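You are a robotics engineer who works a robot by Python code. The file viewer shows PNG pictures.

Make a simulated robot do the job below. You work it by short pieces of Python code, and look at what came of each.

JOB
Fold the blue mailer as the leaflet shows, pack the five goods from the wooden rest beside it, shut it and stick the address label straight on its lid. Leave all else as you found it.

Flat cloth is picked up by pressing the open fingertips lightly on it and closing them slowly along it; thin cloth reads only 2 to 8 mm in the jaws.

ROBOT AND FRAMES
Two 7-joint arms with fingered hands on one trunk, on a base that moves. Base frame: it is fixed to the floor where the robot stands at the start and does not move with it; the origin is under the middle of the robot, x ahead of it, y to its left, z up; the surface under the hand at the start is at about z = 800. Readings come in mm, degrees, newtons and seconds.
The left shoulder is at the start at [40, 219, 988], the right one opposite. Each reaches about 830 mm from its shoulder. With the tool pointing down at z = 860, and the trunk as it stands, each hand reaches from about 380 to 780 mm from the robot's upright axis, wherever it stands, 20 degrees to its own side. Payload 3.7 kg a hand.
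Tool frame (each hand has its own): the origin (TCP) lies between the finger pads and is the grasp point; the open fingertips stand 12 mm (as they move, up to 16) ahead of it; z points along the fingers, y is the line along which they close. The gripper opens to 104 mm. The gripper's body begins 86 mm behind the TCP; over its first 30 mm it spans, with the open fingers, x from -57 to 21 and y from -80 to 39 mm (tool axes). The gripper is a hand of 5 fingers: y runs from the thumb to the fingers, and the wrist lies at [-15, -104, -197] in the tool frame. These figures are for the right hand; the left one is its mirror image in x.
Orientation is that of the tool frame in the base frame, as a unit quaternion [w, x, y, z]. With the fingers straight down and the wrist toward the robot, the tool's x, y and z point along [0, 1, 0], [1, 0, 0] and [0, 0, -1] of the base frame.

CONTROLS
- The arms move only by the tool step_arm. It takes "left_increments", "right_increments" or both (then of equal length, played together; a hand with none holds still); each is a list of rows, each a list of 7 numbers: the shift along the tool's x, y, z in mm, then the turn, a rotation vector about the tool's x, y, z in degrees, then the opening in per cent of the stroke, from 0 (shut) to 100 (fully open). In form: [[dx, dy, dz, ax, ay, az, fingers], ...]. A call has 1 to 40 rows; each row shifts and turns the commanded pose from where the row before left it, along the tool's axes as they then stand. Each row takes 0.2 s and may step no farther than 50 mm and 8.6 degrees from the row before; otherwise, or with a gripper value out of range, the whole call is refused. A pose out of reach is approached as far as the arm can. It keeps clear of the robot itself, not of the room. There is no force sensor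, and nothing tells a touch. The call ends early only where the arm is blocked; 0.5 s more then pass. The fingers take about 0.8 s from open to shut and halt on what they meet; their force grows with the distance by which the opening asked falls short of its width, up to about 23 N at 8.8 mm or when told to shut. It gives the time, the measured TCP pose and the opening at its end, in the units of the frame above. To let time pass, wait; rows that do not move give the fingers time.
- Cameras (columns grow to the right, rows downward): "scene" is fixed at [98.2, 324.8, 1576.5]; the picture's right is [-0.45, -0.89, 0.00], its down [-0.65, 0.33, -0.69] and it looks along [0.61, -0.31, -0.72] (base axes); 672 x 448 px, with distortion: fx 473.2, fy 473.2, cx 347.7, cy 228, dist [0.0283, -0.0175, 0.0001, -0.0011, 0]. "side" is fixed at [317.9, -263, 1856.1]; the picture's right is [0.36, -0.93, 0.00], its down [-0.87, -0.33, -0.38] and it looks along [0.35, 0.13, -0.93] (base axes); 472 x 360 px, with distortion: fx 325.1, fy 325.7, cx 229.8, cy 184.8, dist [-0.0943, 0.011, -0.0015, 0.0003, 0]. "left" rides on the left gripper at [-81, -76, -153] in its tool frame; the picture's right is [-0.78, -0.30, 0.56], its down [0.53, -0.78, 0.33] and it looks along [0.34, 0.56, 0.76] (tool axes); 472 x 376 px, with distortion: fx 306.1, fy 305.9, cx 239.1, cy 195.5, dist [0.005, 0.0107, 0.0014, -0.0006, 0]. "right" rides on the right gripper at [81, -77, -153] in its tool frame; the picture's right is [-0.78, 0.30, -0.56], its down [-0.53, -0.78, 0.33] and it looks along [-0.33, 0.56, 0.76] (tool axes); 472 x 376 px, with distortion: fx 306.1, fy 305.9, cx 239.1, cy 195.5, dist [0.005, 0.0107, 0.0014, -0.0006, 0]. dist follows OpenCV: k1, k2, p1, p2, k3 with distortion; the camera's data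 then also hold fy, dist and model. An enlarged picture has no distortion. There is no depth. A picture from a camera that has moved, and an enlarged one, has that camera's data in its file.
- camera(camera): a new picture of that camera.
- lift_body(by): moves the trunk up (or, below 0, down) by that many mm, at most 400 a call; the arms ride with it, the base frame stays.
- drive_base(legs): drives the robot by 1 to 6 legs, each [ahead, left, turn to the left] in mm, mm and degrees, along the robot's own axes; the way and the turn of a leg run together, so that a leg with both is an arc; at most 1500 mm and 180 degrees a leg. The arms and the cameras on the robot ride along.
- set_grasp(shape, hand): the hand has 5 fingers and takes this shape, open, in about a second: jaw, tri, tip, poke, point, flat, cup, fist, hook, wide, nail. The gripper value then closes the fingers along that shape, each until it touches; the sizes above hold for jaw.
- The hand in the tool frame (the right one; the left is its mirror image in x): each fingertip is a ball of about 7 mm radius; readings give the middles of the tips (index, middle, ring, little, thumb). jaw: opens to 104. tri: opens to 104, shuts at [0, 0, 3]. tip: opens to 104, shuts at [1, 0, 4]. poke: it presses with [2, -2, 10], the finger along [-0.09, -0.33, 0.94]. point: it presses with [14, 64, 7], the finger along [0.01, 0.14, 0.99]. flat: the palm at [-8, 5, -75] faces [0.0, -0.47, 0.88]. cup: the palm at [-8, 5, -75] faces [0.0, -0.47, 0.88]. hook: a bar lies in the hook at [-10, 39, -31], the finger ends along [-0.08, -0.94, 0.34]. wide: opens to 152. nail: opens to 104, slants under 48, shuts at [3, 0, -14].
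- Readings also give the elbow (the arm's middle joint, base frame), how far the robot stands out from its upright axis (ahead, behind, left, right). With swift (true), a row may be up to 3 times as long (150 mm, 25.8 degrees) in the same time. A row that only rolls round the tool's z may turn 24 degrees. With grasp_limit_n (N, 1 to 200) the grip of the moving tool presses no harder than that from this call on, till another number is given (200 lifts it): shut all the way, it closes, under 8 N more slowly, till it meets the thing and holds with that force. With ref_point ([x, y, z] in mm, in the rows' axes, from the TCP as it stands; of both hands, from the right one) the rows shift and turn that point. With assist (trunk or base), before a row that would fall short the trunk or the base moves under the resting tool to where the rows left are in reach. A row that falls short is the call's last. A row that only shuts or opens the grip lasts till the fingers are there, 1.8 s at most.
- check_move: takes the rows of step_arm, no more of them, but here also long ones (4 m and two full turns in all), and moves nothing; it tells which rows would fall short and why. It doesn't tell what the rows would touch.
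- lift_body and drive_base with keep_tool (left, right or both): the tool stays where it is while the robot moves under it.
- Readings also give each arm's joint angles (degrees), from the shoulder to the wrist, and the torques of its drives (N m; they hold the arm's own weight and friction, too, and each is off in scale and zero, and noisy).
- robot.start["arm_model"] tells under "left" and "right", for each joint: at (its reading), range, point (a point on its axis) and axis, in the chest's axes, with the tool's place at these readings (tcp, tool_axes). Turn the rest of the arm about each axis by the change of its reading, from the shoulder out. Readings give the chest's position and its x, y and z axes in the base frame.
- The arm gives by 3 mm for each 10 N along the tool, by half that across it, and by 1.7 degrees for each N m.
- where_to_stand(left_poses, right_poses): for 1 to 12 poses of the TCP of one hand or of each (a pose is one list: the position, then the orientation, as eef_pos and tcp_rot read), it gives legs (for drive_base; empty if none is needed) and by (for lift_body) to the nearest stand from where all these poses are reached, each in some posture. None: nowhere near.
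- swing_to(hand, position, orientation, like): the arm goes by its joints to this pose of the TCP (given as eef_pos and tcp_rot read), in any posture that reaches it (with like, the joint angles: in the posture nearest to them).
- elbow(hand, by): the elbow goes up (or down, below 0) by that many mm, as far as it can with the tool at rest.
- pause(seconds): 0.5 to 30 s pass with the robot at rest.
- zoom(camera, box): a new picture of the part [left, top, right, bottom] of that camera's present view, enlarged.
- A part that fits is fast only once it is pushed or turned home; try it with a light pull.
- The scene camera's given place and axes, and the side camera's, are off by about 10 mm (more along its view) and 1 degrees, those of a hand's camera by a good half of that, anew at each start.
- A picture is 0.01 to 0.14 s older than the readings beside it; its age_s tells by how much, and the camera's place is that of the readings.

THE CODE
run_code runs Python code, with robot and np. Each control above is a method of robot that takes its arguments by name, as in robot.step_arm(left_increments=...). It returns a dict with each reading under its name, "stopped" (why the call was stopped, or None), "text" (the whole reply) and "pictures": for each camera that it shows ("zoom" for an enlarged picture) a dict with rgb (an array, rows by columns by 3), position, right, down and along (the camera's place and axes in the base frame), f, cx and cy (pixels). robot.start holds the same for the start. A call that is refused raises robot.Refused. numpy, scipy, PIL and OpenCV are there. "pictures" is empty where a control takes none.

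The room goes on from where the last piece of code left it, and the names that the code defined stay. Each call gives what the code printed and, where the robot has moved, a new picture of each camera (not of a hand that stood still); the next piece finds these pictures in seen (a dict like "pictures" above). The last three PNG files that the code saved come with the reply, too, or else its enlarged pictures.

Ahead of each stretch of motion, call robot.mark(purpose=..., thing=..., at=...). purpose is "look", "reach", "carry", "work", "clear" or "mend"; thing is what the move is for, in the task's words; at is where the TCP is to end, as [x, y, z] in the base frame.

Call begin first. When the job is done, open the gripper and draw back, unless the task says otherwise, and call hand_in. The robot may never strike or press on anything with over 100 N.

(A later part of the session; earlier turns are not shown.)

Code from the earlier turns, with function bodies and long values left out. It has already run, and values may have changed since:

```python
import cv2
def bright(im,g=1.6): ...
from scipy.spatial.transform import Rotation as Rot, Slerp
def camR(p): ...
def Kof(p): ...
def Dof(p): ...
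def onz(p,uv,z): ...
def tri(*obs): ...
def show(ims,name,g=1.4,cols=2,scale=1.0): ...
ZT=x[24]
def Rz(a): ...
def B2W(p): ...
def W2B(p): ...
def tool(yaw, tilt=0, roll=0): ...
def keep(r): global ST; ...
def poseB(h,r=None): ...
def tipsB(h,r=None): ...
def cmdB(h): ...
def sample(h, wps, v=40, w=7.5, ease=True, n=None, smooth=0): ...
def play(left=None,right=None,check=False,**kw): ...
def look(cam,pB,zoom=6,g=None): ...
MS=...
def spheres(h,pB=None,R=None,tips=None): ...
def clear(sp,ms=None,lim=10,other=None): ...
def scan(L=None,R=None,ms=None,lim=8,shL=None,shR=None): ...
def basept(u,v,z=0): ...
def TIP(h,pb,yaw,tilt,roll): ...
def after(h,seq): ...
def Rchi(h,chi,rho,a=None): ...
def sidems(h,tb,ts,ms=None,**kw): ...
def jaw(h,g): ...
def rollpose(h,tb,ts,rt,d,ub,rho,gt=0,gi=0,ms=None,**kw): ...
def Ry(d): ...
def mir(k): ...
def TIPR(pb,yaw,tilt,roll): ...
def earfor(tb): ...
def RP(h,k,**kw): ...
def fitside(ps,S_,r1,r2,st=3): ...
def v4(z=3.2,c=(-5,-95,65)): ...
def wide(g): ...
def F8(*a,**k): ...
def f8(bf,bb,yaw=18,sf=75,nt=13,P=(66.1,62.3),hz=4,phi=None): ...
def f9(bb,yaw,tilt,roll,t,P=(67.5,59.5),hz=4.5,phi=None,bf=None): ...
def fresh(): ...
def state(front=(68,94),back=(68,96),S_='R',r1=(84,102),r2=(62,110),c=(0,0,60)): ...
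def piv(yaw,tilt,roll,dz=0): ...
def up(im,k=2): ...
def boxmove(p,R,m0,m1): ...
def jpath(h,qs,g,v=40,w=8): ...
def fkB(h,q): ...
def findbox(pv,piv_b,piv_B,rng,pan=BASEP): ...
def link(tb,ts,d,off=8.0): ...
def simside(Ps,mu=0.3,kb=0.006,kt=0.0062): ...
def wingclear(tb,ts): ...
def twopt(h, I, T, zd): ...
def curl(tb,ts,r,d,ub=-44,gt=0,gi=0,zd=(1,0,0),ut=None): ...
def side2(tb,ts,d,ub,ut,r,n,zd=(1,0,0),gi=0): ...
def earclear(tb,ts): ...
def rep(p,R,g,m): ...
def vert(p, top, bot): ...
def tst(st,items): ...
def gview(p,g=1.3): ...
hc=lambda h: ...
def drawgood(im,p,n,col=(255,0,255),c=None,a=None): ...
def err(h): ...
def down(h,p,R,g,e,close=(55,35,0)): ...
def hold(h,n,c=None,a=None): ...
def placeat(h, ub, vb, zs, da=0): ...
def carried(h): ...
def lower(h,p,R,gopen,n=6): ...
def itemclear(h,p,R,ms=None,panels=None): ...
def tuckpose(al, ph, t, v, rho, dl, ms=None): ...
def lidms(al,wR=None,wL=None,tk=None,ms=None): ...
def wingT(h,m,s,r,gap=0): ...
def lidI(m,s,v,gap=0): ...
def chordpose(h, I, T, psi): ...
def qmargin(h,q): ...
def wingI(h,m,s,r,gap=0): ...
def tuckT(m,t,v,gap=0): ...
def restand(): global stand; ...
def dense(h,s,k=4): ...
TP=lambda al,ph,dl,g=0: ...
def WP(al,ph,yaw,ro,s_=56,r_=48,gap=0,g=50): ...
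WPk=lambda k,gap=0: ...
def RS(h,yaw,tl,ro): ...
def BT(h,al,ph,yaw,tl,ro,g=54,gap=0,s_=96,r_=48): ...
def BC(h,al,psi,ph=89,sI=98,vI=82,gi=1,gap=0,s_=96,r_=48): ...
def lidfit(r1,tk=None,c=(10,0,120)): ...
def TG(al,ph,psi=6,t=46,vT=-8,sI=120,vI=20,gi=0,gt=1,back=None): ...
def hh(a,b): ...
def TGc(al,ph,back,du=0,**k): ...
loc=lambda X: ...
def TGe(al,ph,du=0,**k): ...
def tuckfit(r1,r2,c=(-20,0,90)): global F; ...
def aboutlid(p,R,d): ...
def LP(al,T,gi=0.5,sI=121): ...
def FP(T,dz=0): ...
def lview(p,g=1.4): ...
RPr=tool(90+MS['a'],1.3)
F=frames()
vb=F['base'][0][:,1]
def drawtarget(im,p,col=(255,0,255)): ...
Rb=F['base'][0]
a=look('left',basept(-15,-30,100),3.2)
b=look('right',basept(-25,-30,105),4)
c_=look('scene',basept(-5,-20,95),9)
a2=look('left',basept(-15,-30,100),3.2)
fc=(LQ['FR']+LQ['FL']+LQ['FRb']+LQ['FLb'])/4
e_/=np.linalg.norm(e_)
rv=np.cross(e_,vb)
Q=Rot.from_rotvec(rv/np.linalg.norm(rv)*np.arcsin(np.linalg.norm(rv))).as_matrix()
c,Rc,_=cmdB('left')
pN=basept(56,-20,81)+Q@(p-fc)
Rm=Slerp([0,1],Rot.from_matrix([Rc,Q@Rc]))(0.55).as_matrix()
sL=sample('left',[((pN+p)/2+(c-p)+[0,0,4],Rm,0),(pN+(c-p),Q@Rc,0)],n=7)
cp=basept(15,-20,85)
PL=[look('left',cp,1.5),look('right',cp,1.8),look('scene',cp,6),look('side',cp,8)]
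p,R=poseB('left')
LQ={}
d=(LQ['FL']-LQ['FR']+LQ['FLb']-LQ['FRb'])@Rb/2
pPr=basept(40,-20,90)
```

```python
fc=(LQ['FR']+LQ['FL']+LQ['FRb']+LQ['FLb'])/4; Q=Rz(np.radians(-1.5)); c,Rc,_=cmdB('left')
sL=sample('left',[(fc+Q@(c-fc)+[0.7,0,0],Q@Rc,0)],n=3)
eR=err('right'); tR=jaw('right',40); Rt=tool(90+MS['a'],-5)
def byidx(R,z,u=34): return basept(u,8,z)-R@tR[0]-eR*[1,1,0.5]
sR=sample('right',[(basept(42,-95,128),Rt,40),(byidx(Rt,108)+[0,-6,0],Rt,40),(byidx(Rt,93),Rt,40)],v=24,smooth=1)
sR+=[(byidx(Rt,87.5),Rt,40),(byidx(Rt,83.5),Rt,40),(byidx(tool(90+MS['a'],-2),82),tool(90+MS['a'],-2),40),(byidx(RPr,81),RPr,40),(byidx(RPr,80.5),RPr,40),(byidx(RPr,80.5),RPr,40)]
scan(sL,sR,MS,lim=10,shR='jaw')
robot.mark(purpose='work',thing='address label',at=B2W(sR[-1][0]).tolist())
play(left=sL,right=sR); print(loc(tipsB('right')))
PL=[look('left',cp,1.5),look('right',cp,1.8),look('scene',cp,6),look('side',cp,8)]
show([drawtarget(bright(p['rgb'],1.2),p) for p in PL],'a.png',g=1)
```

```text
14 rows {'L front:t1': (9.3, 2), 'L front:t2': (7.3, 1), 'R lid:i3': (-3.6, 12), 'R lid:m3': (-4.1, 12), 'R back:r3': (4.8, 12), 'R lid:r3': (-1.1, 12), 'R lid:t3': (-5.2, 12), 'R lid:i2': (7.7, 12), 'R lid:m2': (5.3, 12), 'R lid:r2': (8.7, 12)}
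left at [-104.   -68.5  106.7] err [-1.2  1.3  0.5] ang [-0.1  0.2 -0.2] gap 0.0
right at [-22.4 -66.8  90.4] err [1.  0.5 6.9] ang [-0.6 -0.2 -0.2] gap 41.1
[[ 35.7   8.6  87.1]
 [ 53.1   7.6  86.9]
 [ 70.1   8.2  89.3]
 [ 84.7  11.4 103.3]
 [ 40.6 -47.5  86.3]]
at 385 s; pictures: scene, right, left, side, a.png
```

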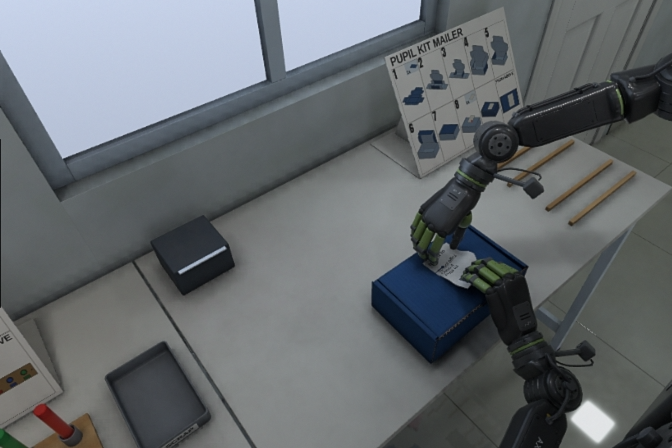

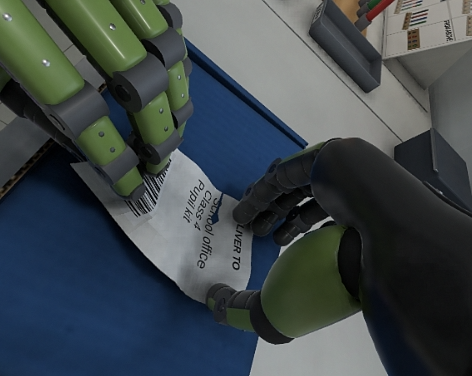

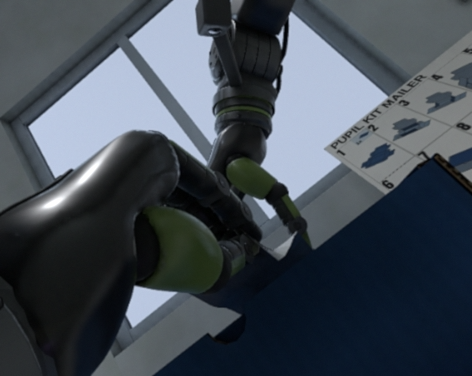

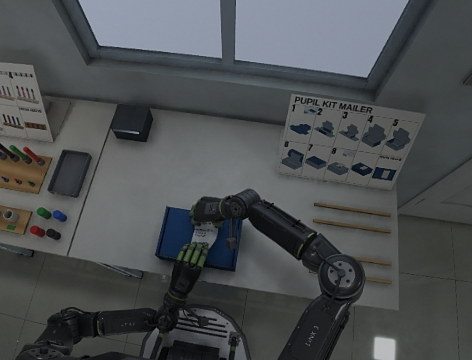

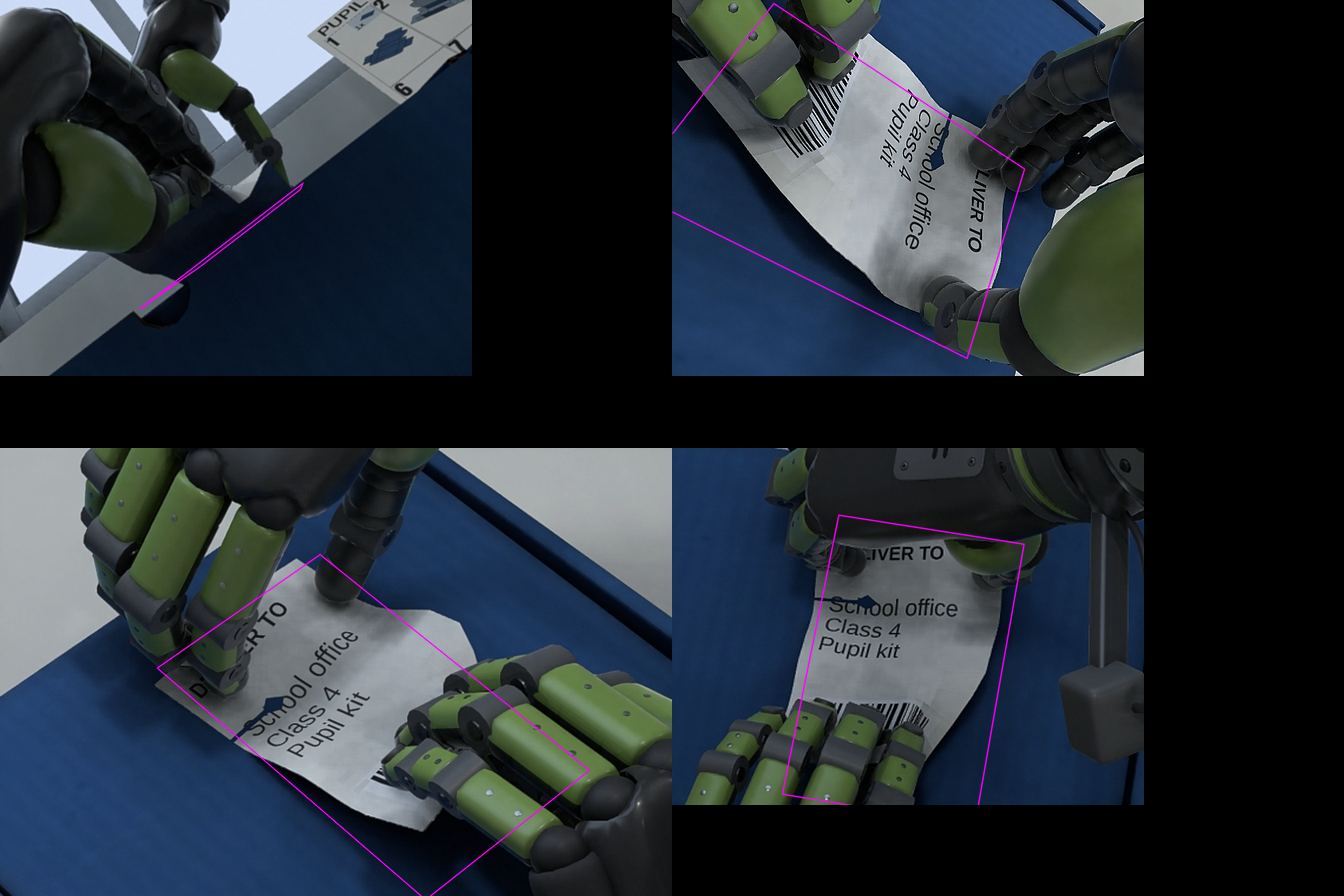

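```python
a=look('scene',basept(40,-15,78),10); b=look('right',basept(42,-20,78),3.2)
show([drawtarget(bright(x['rgb'],1.7),x) for x in(a,b)],'a.png',g=1,scale=1.3)
for k,uv in {'FL':(156,233),'FR':(296,111),'left edge':(232,293)}.items(): print(k,loc(W2B(onz(PL[2],[uv],77.5+ZT))[0]))
print('side left edge',loc(W2B(onz(PL[3],[(143,150)],77+ZT))[0]),'right',loc(W2B(onz(PL[3],[(329,145)],78+ZT))[0]))
```

```text
FL [52.2 22.3 77.5]
FR [ 59.5 -49.9  77.5]
left edge [20.1 21.2 77.5]
side left edge [21.1 20.2 77. ] right [ 34.6 -52.4  78. ]
at 385 s; pictures: a.png
```

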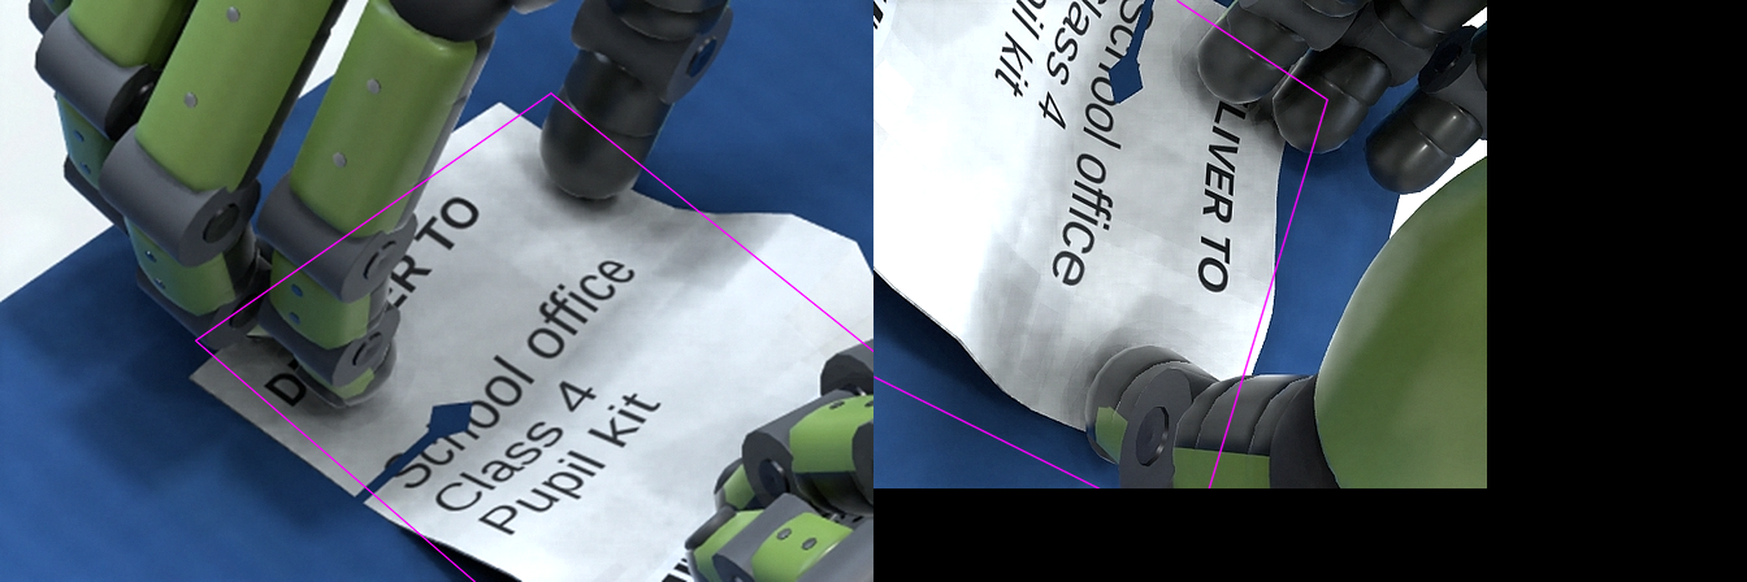

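```python
c,Rc,_=cmdB('right'); I=c+Rc@tR[0]
def tl(t,dz=0): R=tool(90+MS['a'],t); return (I+[0,0,dz]-R@tR[0],R,40)
sR=sample('right',[tl(-8,1.5),tl(-15,2.5)],n=4)
play(right=sR); print(loc(tipsB('right')))
def lv():
    global PL
    PL=[look('right',basept(25,-20,80),1.9),look('scene',basept(20,-20,82),7),look('side',cp,8),look('left',cp,2.2)]
    show([drawtarget(bright(p['rgb'],1.5),p) for p in PL],'a.png',g=1)
lv()
```

```text
right at [-22.6 -62.8  96.8] err [0.9 2.5 3.2] ang [ 0.4 -0.1 -0.3] gap 41.4
[[ 35.6  10.8  86.2]
 [ 53.7  10.4  86. ]
 [ 70.1  10.8  88.4]
 [ 84.7  17.4 101. ]
 [ 41.5 -44.1 100.8]]
at 386 s; pictures: scene, right, side, a.png
```

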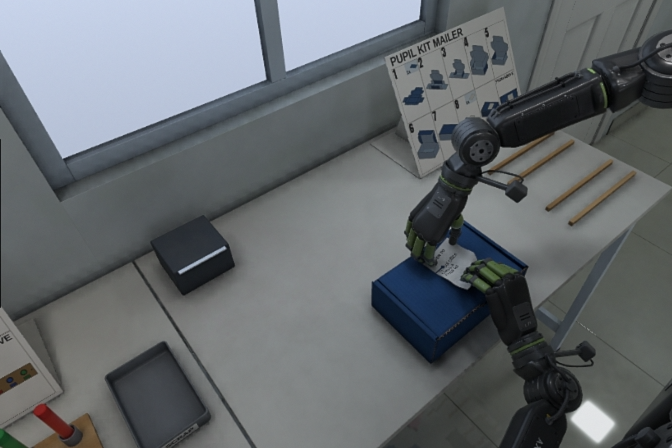

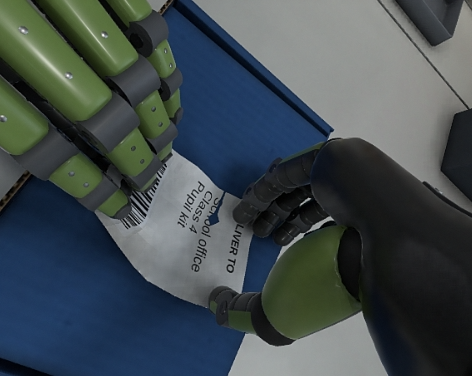

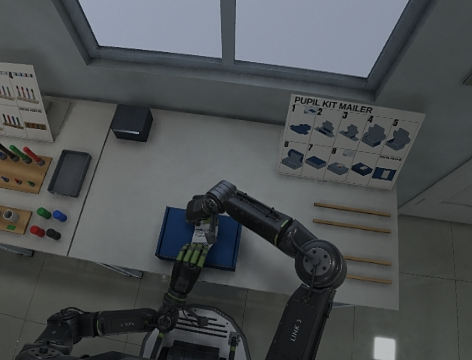

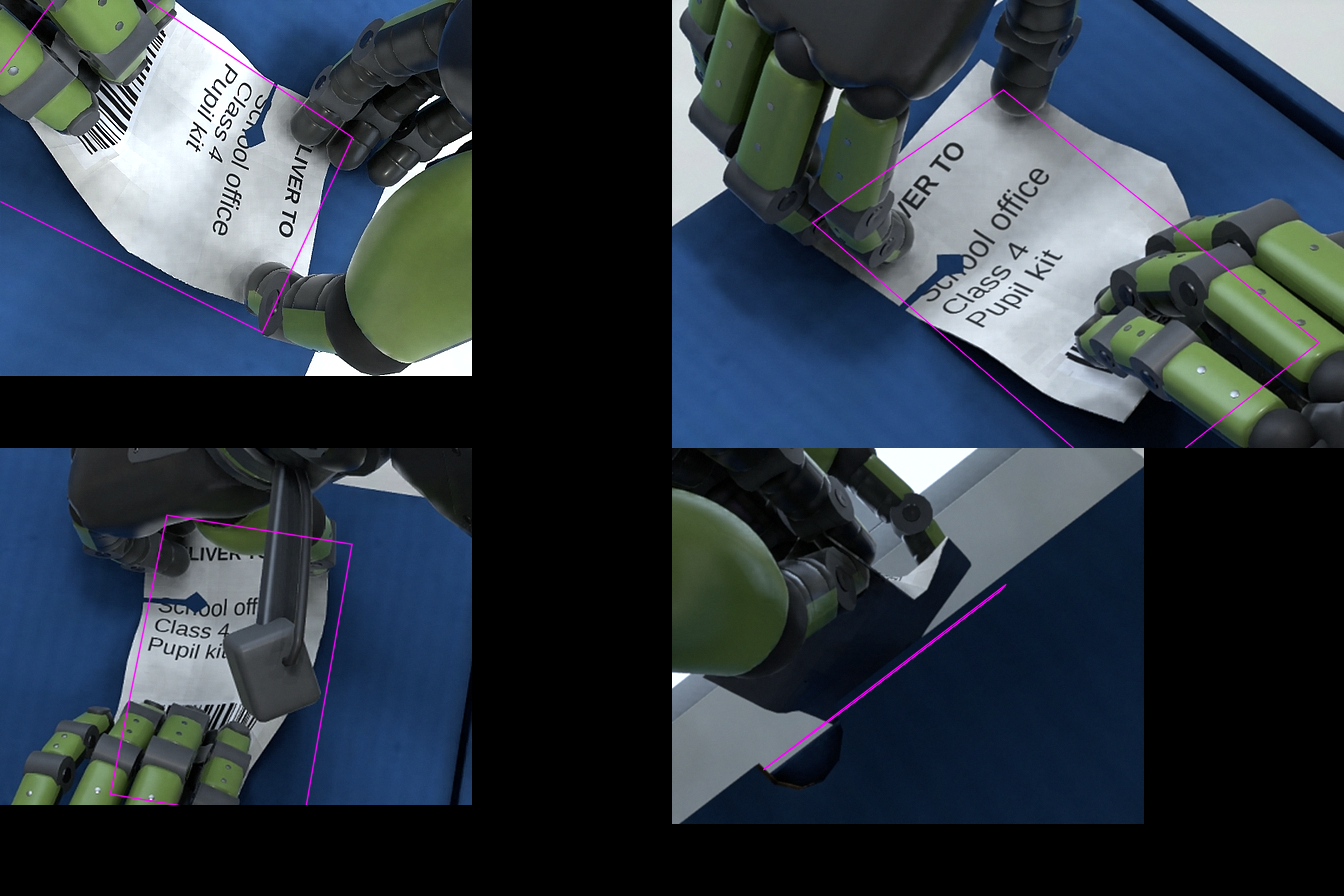

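```python
def on(p,uv,z=77): return loc(W2B(onz(p,[uv],z+ZT))[0])
a=look('scene',basept(35,12,78),16); b=look('side',basept(30,10,78),20); c_=look('right',basept(30,8,78),5)
show([bright(x['rgb'],1.7) for x in(a,b,c_)],'a.png',g=1)
print(on(PL[1],(233,307)),on(PL[1],(290,257)),on(PL[2],(143,152)),on(PL[2],(208,155)),on(PL[0],(275,85)),on(PL[0],(259,147)))
PZ=[a,b,c_]
```

```text
[19.9 19.6 77. ] [21.9 -4.5 77. ] [20.3 20.  77. ] [23.2 -5.7 77. ] [19.2 17.5 77. ] [24.8 -4.8 77. ]
at 386 s; pictures: a.png
```

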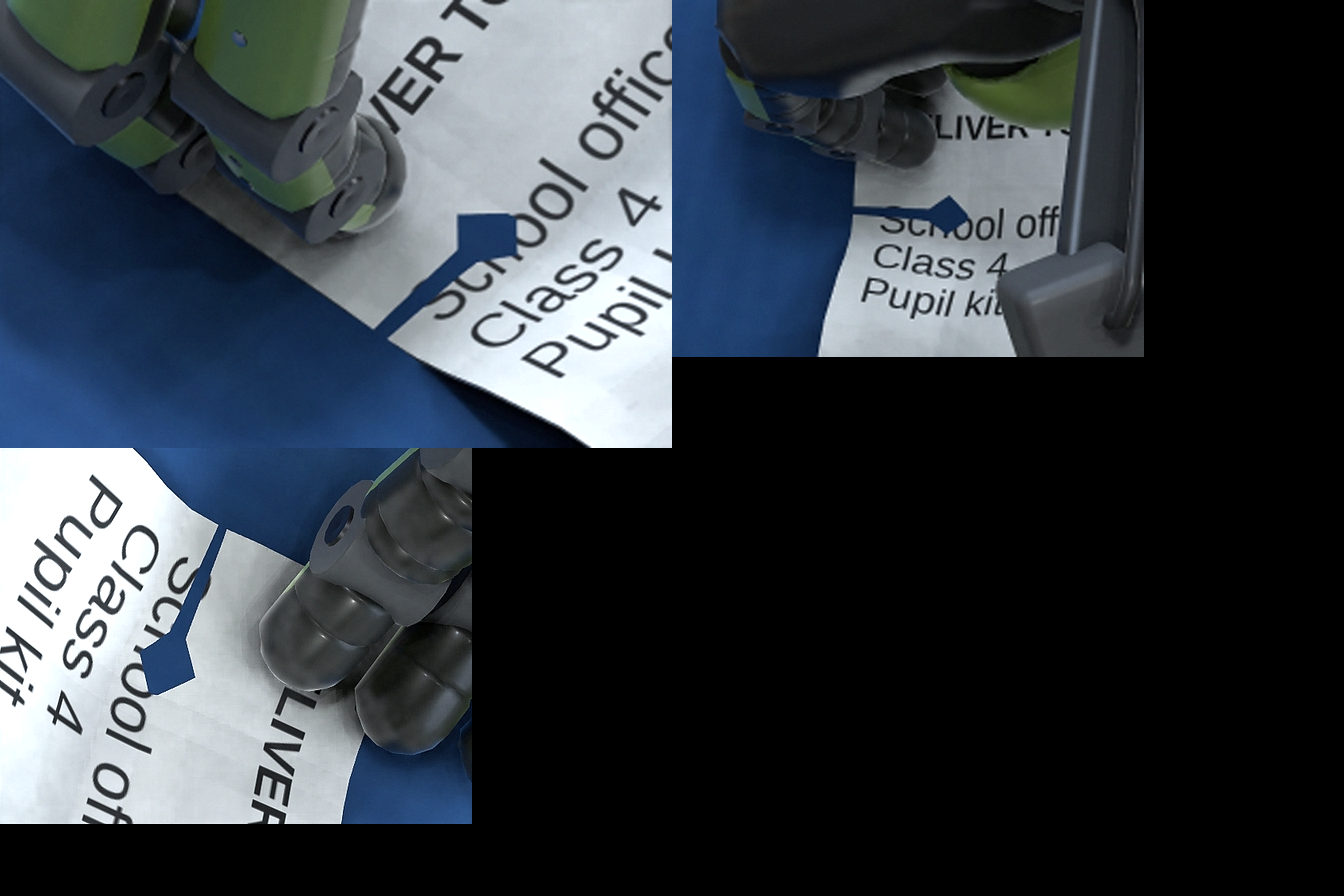

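```python
import inspect
lv()
print(MS)
for h in ['left','right']:
    print(h, poseB(h)[0].round(1), np.round(poseB(h)[1],3))
```

```text
{'u': -64.2, 'v': -47.099999999999994, 'a': -9.020562075079397e-16, 'z': 0, 'rx': 0, 'ry': 0, 'front': 88.5, 'back': 90.0, 'lid': 91.75, 'tuck': 90, 'wL': 88, 'wR': 88, 'fL': 90, 'fR': 90, 'bL': 90, 'bR': 90, 'oL': 89.25, 'oR': 89.5, 'tL': 88, 'tR': 88, 'iL': 90.75, 'iR': 89}
left [-104.4  -68.   107.1] [[ 0.2  0.3  0.9]
 [ 1.  -0.2 -0.2]
 [ 0.1  0.9 -0.3]]
right [-22.6 -62.8  96.8] [[-1.   0.  -0. ]
 [ 0.   1.  -0.3]
 [-0.  -0.3 -1. ]]
at 386 s; pictures: a.png
```

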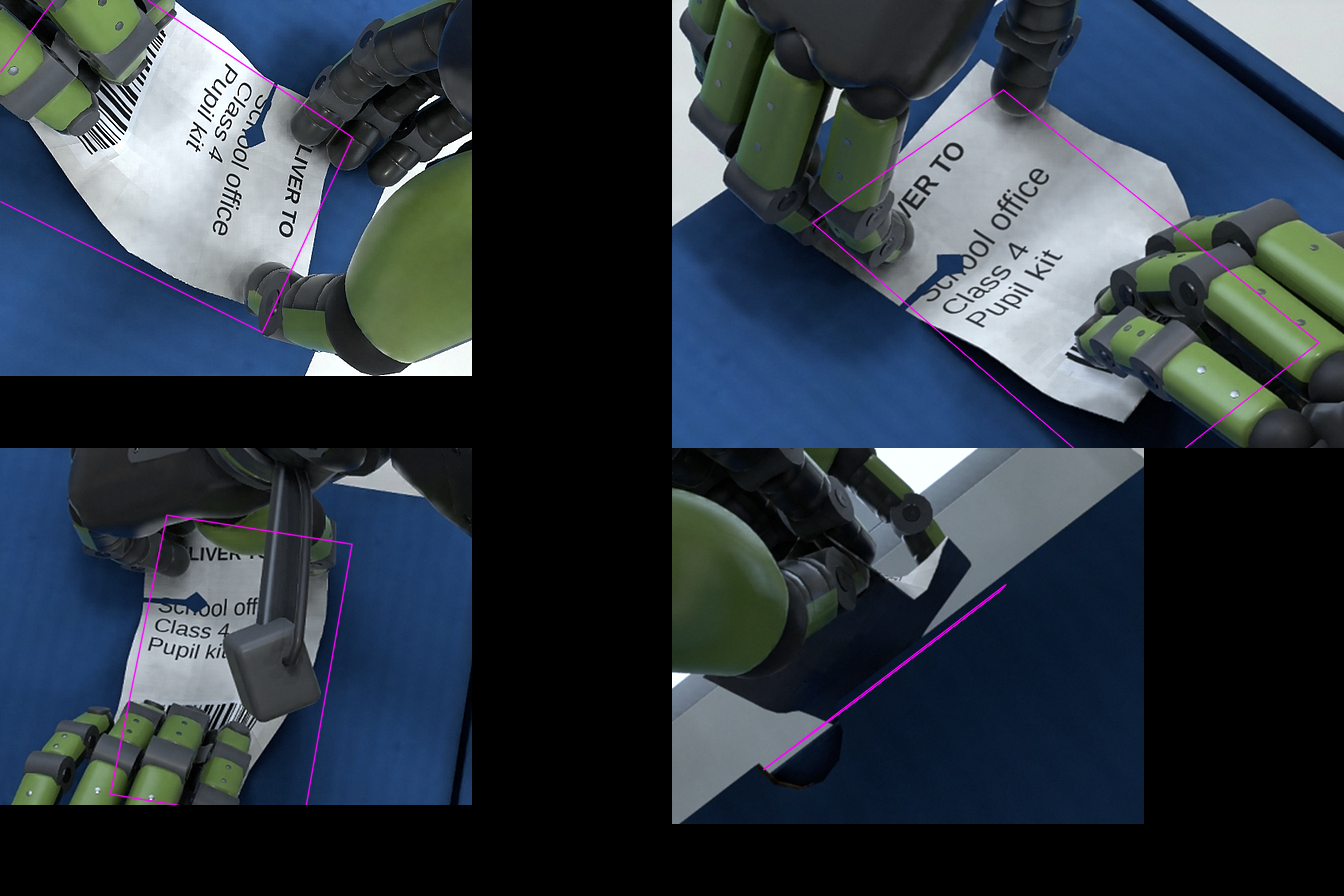

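```python
PZ=[look('right',basept(25,-15,80),3.0),look('scene',basept(25,-15,80),10),look('side',basept(15,-15,80),11)]
from PIL import Image
for p,n in zip(PZ,['a.png','b.png','c.png']):
    im=bright(p['rgb'],1.4)
    im=cv2.resize(np.ascontiguousarray(im),None,fx=2,fy=2,interpolation=cv2.INTER_CUBIC)
    Image.fromarray(im).save(n); print(im.shape)
```

```text
(752, 944, 3)
(896, 1344, 3)
(714, 944, 3)
at 386 s; pictures: a.png, b.png, c.png
```

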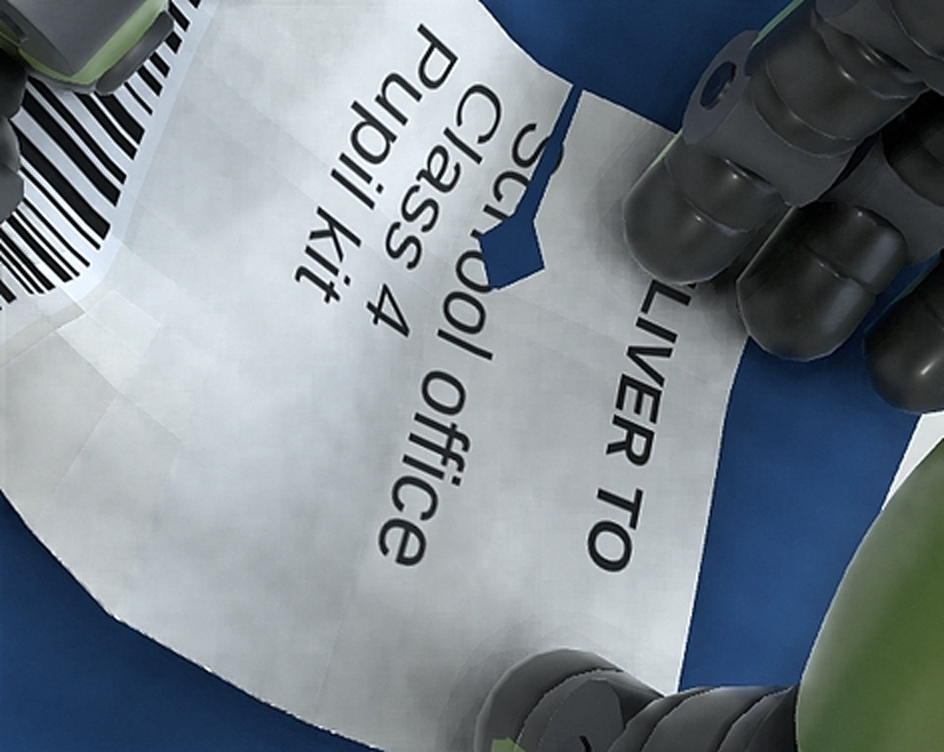

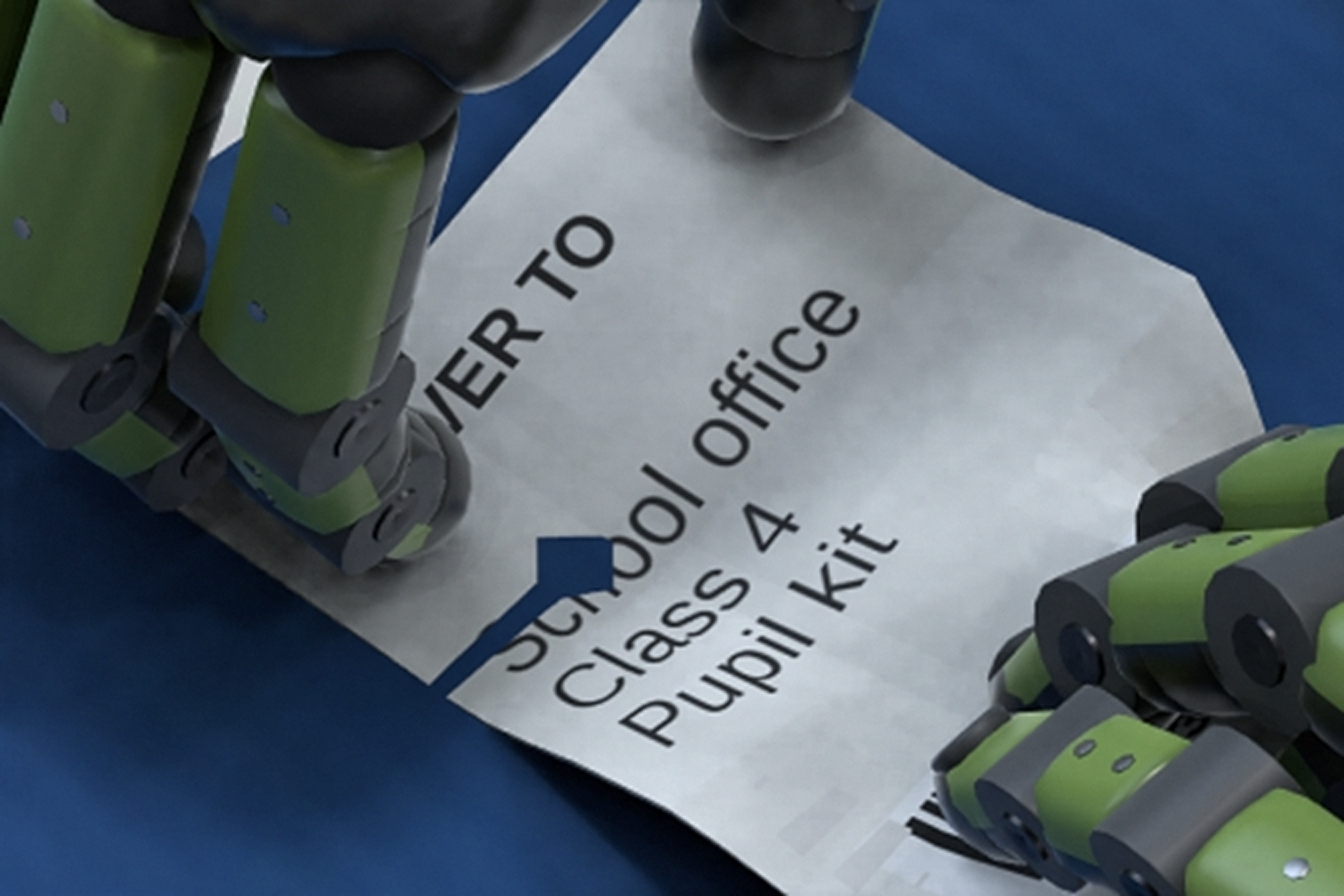

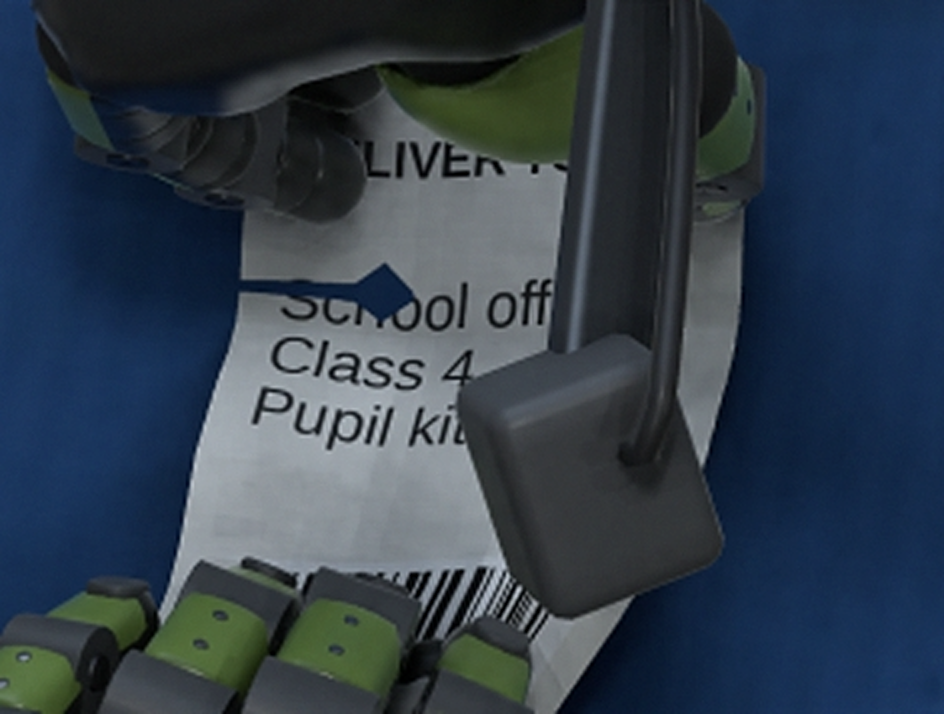

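```python
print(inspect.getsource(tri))
ft={'kinkL':[(580,90),(438,692),(240,287)],'diam':[(512,250),(575,565),(385,292)],'O':[(610,548),(585,240),None],'R':[(632,445),(505,340),(490,160)],'e':[(402,548),(828,315),None],'4':[(390,318),(775,528),(455,368)],'P':[(435,45),(645,725),(268,408)],'t':[(320,290),(875,540),None],'Rk':[(108,615),(1195,275),None],'S':[(538,150),(528,640),(300,300)],'l':[(470,345),(668,490),(463,305)]}
def ray(p,uv):
    d=p['along']+np.array(p['right'])*(uv[0]-p['cx'])/p['f']+np.array(p['down'])*(uv[1]-p['cy'])/p['f']; return np.array(p['position']),d/np.linalg.norm(d)
def tri3(ps,uvs):
    A=np.zeros((3,3)); b=np.zeros(3); rs=[]
    for p,uv in zip(ps,uvs):
        if uv is None: continue
        o,d=ray(p,uv); M=np.eye(3)-np.outer(d,d); A+=M; b+=M@o; rs.append((o,d))
    X=np.linalg.solve(A,b); return loc(W2B(X)),[round(float(np.linalg.norm(np.cross(X-o,d))),1) for o,d in rs]
for k,v in ft.items():
    uv=[None if x is None else ((x[0]-0.5)/2,(x[1]-0.5)/2) for x in v]
    print(k,*tri3(PZ,uv),[None if x is None else on(p,x,76)[:2] for p,x in zip(PZ,uv)])
```

```text
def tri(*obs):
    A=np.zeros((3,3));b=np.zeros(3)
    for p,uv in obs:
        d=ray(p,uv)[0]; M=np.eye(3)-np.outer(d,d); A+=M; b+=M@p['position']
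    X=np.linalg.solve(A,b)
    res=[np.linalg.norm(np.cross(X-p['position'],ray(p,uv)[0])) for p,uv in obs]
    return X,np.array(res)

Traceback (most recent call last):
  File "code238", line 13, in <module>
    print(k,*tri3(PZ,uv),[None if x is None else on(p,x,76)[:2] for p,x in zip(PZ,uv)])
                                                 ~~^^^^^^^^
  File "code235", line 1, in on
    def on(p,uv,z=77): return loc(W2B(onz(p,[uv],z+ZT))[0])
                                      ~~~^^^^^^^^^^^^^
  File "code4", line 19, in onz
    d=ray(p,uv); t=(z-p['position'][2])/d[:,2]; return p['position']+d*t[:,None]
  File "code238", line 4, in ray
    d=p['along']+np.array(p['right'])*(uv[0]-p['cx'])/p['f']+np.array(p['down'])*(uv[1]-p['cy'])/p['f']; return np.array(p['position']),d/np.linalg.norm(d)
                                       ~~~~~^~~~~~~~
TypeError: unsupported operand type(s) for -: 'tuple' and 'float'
at 386 s; pictures: none, as the robot has not moved
```

```python
def ray(p,uv):
    uv=np.atleast_2d(np.array(uv,float))
    n=cv2.undistortPoints(uv.reshape(-1,1,2),Kof(p),Dof(p)).reshape(-1,2)
    d=np.c_[n,np.ones(len(n))]@camR(p); return d/np.linalg.norm(d,axis=1)[:,None]
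for k,v in ft.items():
    uv=[None if x is None else ((x[0]-0.5)/2,(x[1]-0.5)/2) for x in v]
    X,res=tri(*[(p,x) for p,x in zip(PZ,uv) if x is not None])
    print(k,loc(W2B(X)),res,[None if x is None else on(p,x,76)[:2] for p,x in zip(PZ,uv)])
```

```text
kinkL [20.6 19.5 75.1] [0.7 0.3 0.7] [array([19.9, 18.4]), array([20.5, 19.8]), array([20.4, 20. ])]
diam [22.7 -1.2 75.3] [0.8 0.3 0.6] [array([21.7, -1.7]), array([22.8, -0.9]), array([23.1, -0.9])]
O [ 45.4 -25.5  83.4] [0.6 0.6] [array([ 48.4, -24.5]), array([ 49.8, -31.1]), None]
R [ 44.  -13.4  79.4] [0.7 0.3 0.7] [array([ 45.3, -13.3]), array([ 46., -16.]), array([ 45. , -12.3])]
e [ 24.1 -36.   83.9] [0.5 0.5] [array([ 26.4, -35.4]), array([ 28.5, -42. ]), None]
4 [ 12.  -15.   80.7] [1.2 0.4 1.4] [array([ 13.1, -15.3]), array([ 13.9, -18.6]), array([ 13.6, -13.1])]
P [ 2.3 11.6 81.3] [1.  0.9 0.1] [array([ 2.6, 13.1]), array([5.6, 8. ]), array([ 3.5, 12.5])]
t [  2.8 -18.2  85. ] [0.1 0.1] [array([  5. , -16.6]), array([  6.9, -24.7]), None]
Rk [ -2.4 -53.9 100.1] [0.8 0.8] [array([  2.6, -54.4]), array([  9.4, -72.8]), None]
S [19.  10.  77.1] [0.8 0.3 1.1] [array([18.8,  9.6]), array([19.4,  9. ]), array([19.9, 11. ])]
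l [ 22.5 -13.1  77.5] [0.6 0.2 0.5] [array([ 22.6, -13.3]), array([ 23.4, -14.3]), array([ 23. , -12.5])]
at 386 s; pictures: none, as the robot has not moved
```

```python
c=cmdB('right'); tgt=c[0]+[0,0,16]
robot.mark(purpose='mend',thing='address label',at=B2W(tgt).tolist())
play(right=sample('right',[(tgt,c[1],40)],v=8))
def lz():
    global PZ
    PZ=[look('right',basept(20,-15,80),2.4),look('scene',basept(15,-15,80),8),look('side',basept(10,-15,80),9)]
    for p,n in zip(PZ,['a.png','b.png','c.png']):
        im=bright(p['rgb'],1.4)
        im=cv2.resize(np.ascontiguousarray(im),None,fx=2,fy=2,interpolation=cv2.INTER_CUBIC)
        Image.fromarray(im).save(n)
lz()
```

```text
right at [-22.6 -66.  107.5] err [ 1.  -0.6 -2.1] ang [ 0.1 -0.1 -0.2] gap 41.4
at 387 s; pictures: scene, right, side, a.png, b.png, c.png
```

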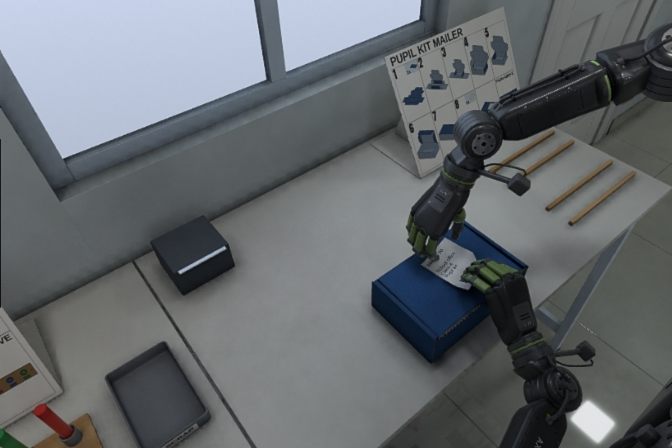

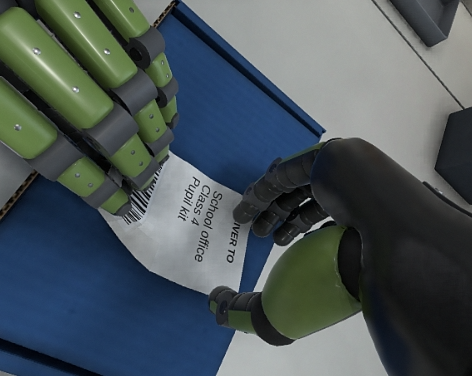

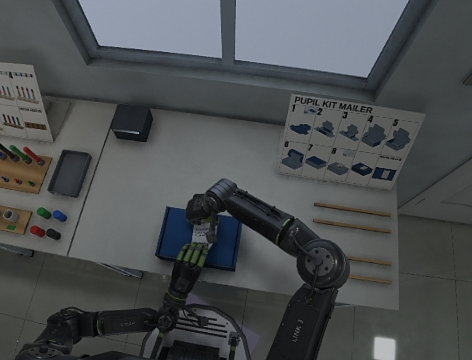

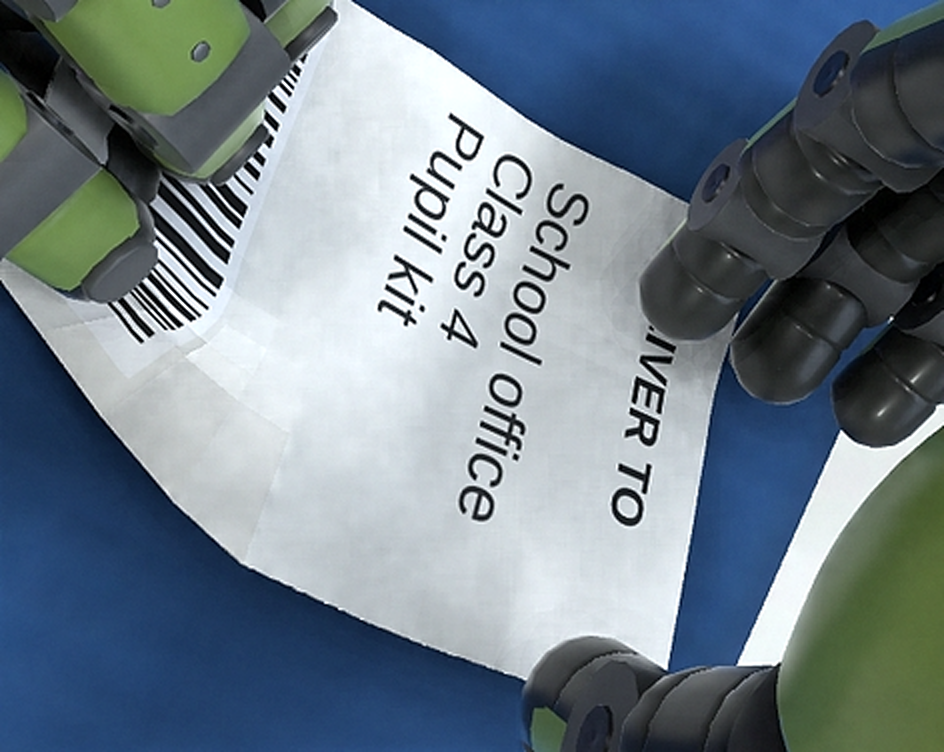

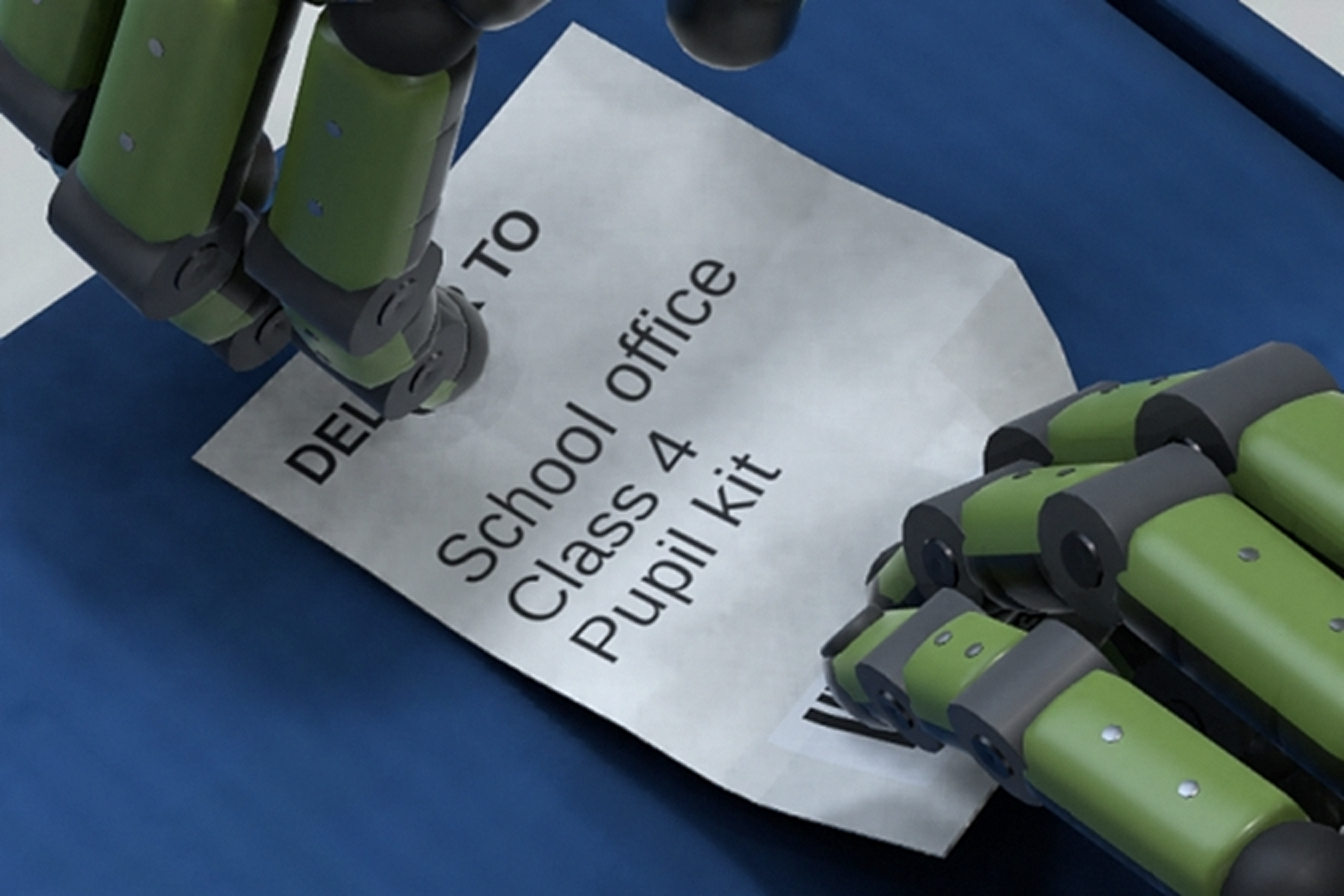

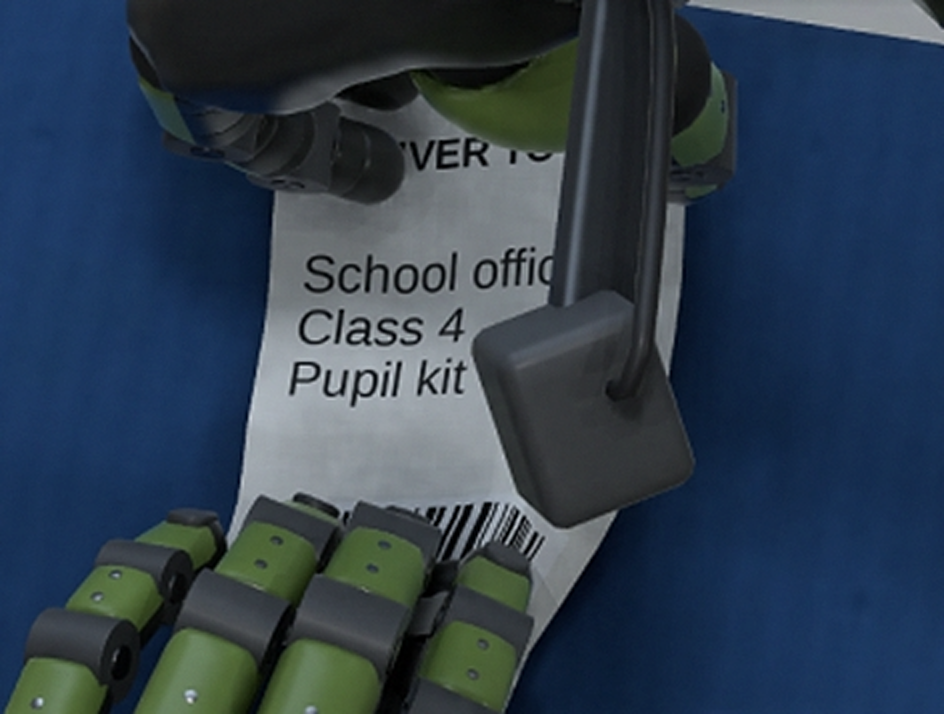

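```python
def meas(ft,z=76):
    out={}
    for k,v in ft.items():
        uv=[None if x is None else ((x[0]-0.5)/2,(x[1]-0.5)/2) for x in v]
        ob=[(p,x) for p,x in zip(PZ,uv) if x is not None]
        if len(ob)>1:
            X,res=tri(*ob); out[k]=loc(W2B(X)); print(k,out[k],res)
        else: print(k,'on z',[on(ob[0][0],ob[0][1],zz) for zz in (z,z+5,z+10)])
    return out
M1=meas({'FL':[None,(192,458),None],'FR':[None,(575,22),None],'O':[(627,508),(518,230),None],'S':[(566,205),(465,560),(320,275)],'l':[(520,355),(590,418),(453,270)],'e':[(476,503),(715,278),None],'4':[(460,325),(675,455),(453,325)],'P':[(463,133),(597,640),(305,378)],'t':[(395,315),(762,468),(460,378)],'Rk':[(243,563),(1015,262),None],'NL':[None,(945,857),None],'D':[None,(310,465),None]})
print(loc(tipsB('left')));print(loc(tipsB('right')))
```

```text
FL on z [array([52.5, 26.7, 76. ]), array([49.9, 29.9, 81. ]), array([47.3, 33.1, 86. ])]
FR on z [array([ 71.5, -59.2,  76. ]), array([ 68.8, -55.4,  81. ]), array([ 66.1, -51.5,  86. ])]
O [ 47.5 -21.3  86.6] [0.4 0.4]
S [20.6 14.4 78. ] [0.5 0.2 0.4]
l [24.  -9.3 82.4] [0.6 0.3 0.5]
e [ 26.  -31.5  89.5] [0.4 0.4]
4 [ 13.3 -11.2  84.7] [0.6 0.9 0.3]
P [ 1.3 13.3 81.1] [0.3 0.1 0.2]
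t [  3.8 -15.   88.1] [0.7 0.7 0.6]
Rk [  0.2 -51.8 100.4] [0.5 0.5]
NL on z [array([-42.6,   2.5,  76. ]), array([-44.5,   5.9,  81. ]), array([-46.4,   9.3,  86. ])]
D on z [array([42.9, 16.7, 76. ]), array([40.4, 20. , 81. ]), array([37.9, 23.3, 86. ])]
[[-36.4 -28.5 109.6]
 [-33.2 -12.  111.4]
 [-32.6   3.9 114.7]
 [-40.2  20.9 123.6]
 [-38.9 -22.2 106.7]]
[[ 35.6   7.6  96.7]
 [ 53.7   7.2  96.6]
 [ 70.1   7.6  98.9]
 [ 84.7  14.3 111.6]
 [ 41.6 -47.3 111.7]]
at 387 s; pictures: none, as the robot has not moved
```

```python
def Rx(a): return Rot.from_euler('x',a).as_matrix()
c=cmdB('left'); print(loc(c[0]))
C0=basept(1.9,-17.3,0); C0[2]=c[0][2]
Ryaw=Rz(np.radians(-7.5))
p1=C0+Ryaw@(c[0]-C0)+[-1.5,-2,-2]
R1=Rx(np.radians(8))@Ryaw@c[1]
print(loc(p1)); print(R1.round(2))
sq=sample('left',[(p1,R1,0)],v=5,w=2.5); print(len(sq))
play(left=sq,check=True)
```

```text
[-38.7 -22.6 106.2]
[-40.5 -19.3 104.2]
[[ 0.3  0.2  0.9]
 [ 0.9 -0.4 -0.2]
 [ 0.3  0.9 -0.4]]
6
every row is in reach
left fingertips at the last pose, as now bent (base frame): [[465.0, -129.0, 909.0], [468.0, -113.0, 913.0], [466.0, -97.0, 918.0], [459.0, -82.0, 929.0], [463.0, -123.0, 906.0]]
at 387 s; pictures: scene, side
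```

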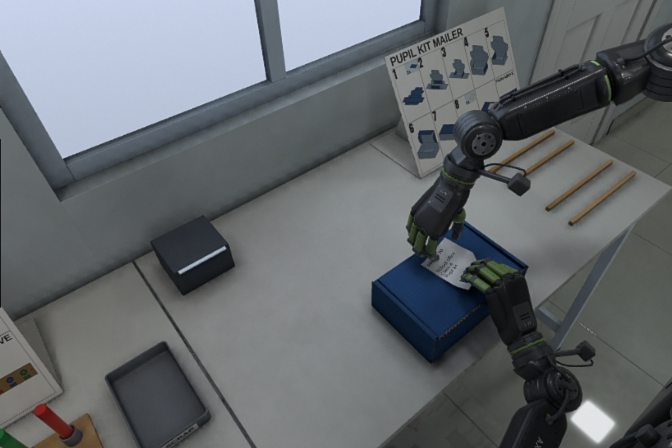

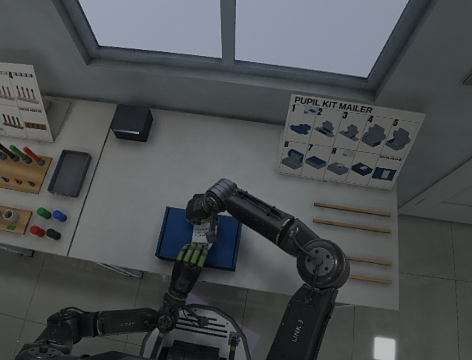

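```python
C0=basept(1.9,-17.3,84); Rr=Rx(np.radians(8))@Ryaw
p1=C0+Rr@(c[0]-C0)+[-1.5,-2.5,-1.5]; R1=Rr@c[1]; print(loc(p1))
print(clear(spheres('left',p1,R1),lim=15,other=spheres('right')))
robot.mark(purpose='mend',thing='address label',at=B2W(p1).tolist())
play(left=sample('left',[(p1,R1,0)],v=5,w=2.5)); lz()
```

```text
[-40.5 -22.9 104.5]
{'front:t1': 11.8, 'front:t2': 9.5, 'lid:t2': 14.2, 'tuck:t2': 15.0}
left at [-106.   -68.4  102.9] err [-1.2  1.6 -1.6] ang [-0.1 -0.3  0.4] gap 0.0
at 389 s; pictures: scene, left, side, a.png, b.png, c.png
```

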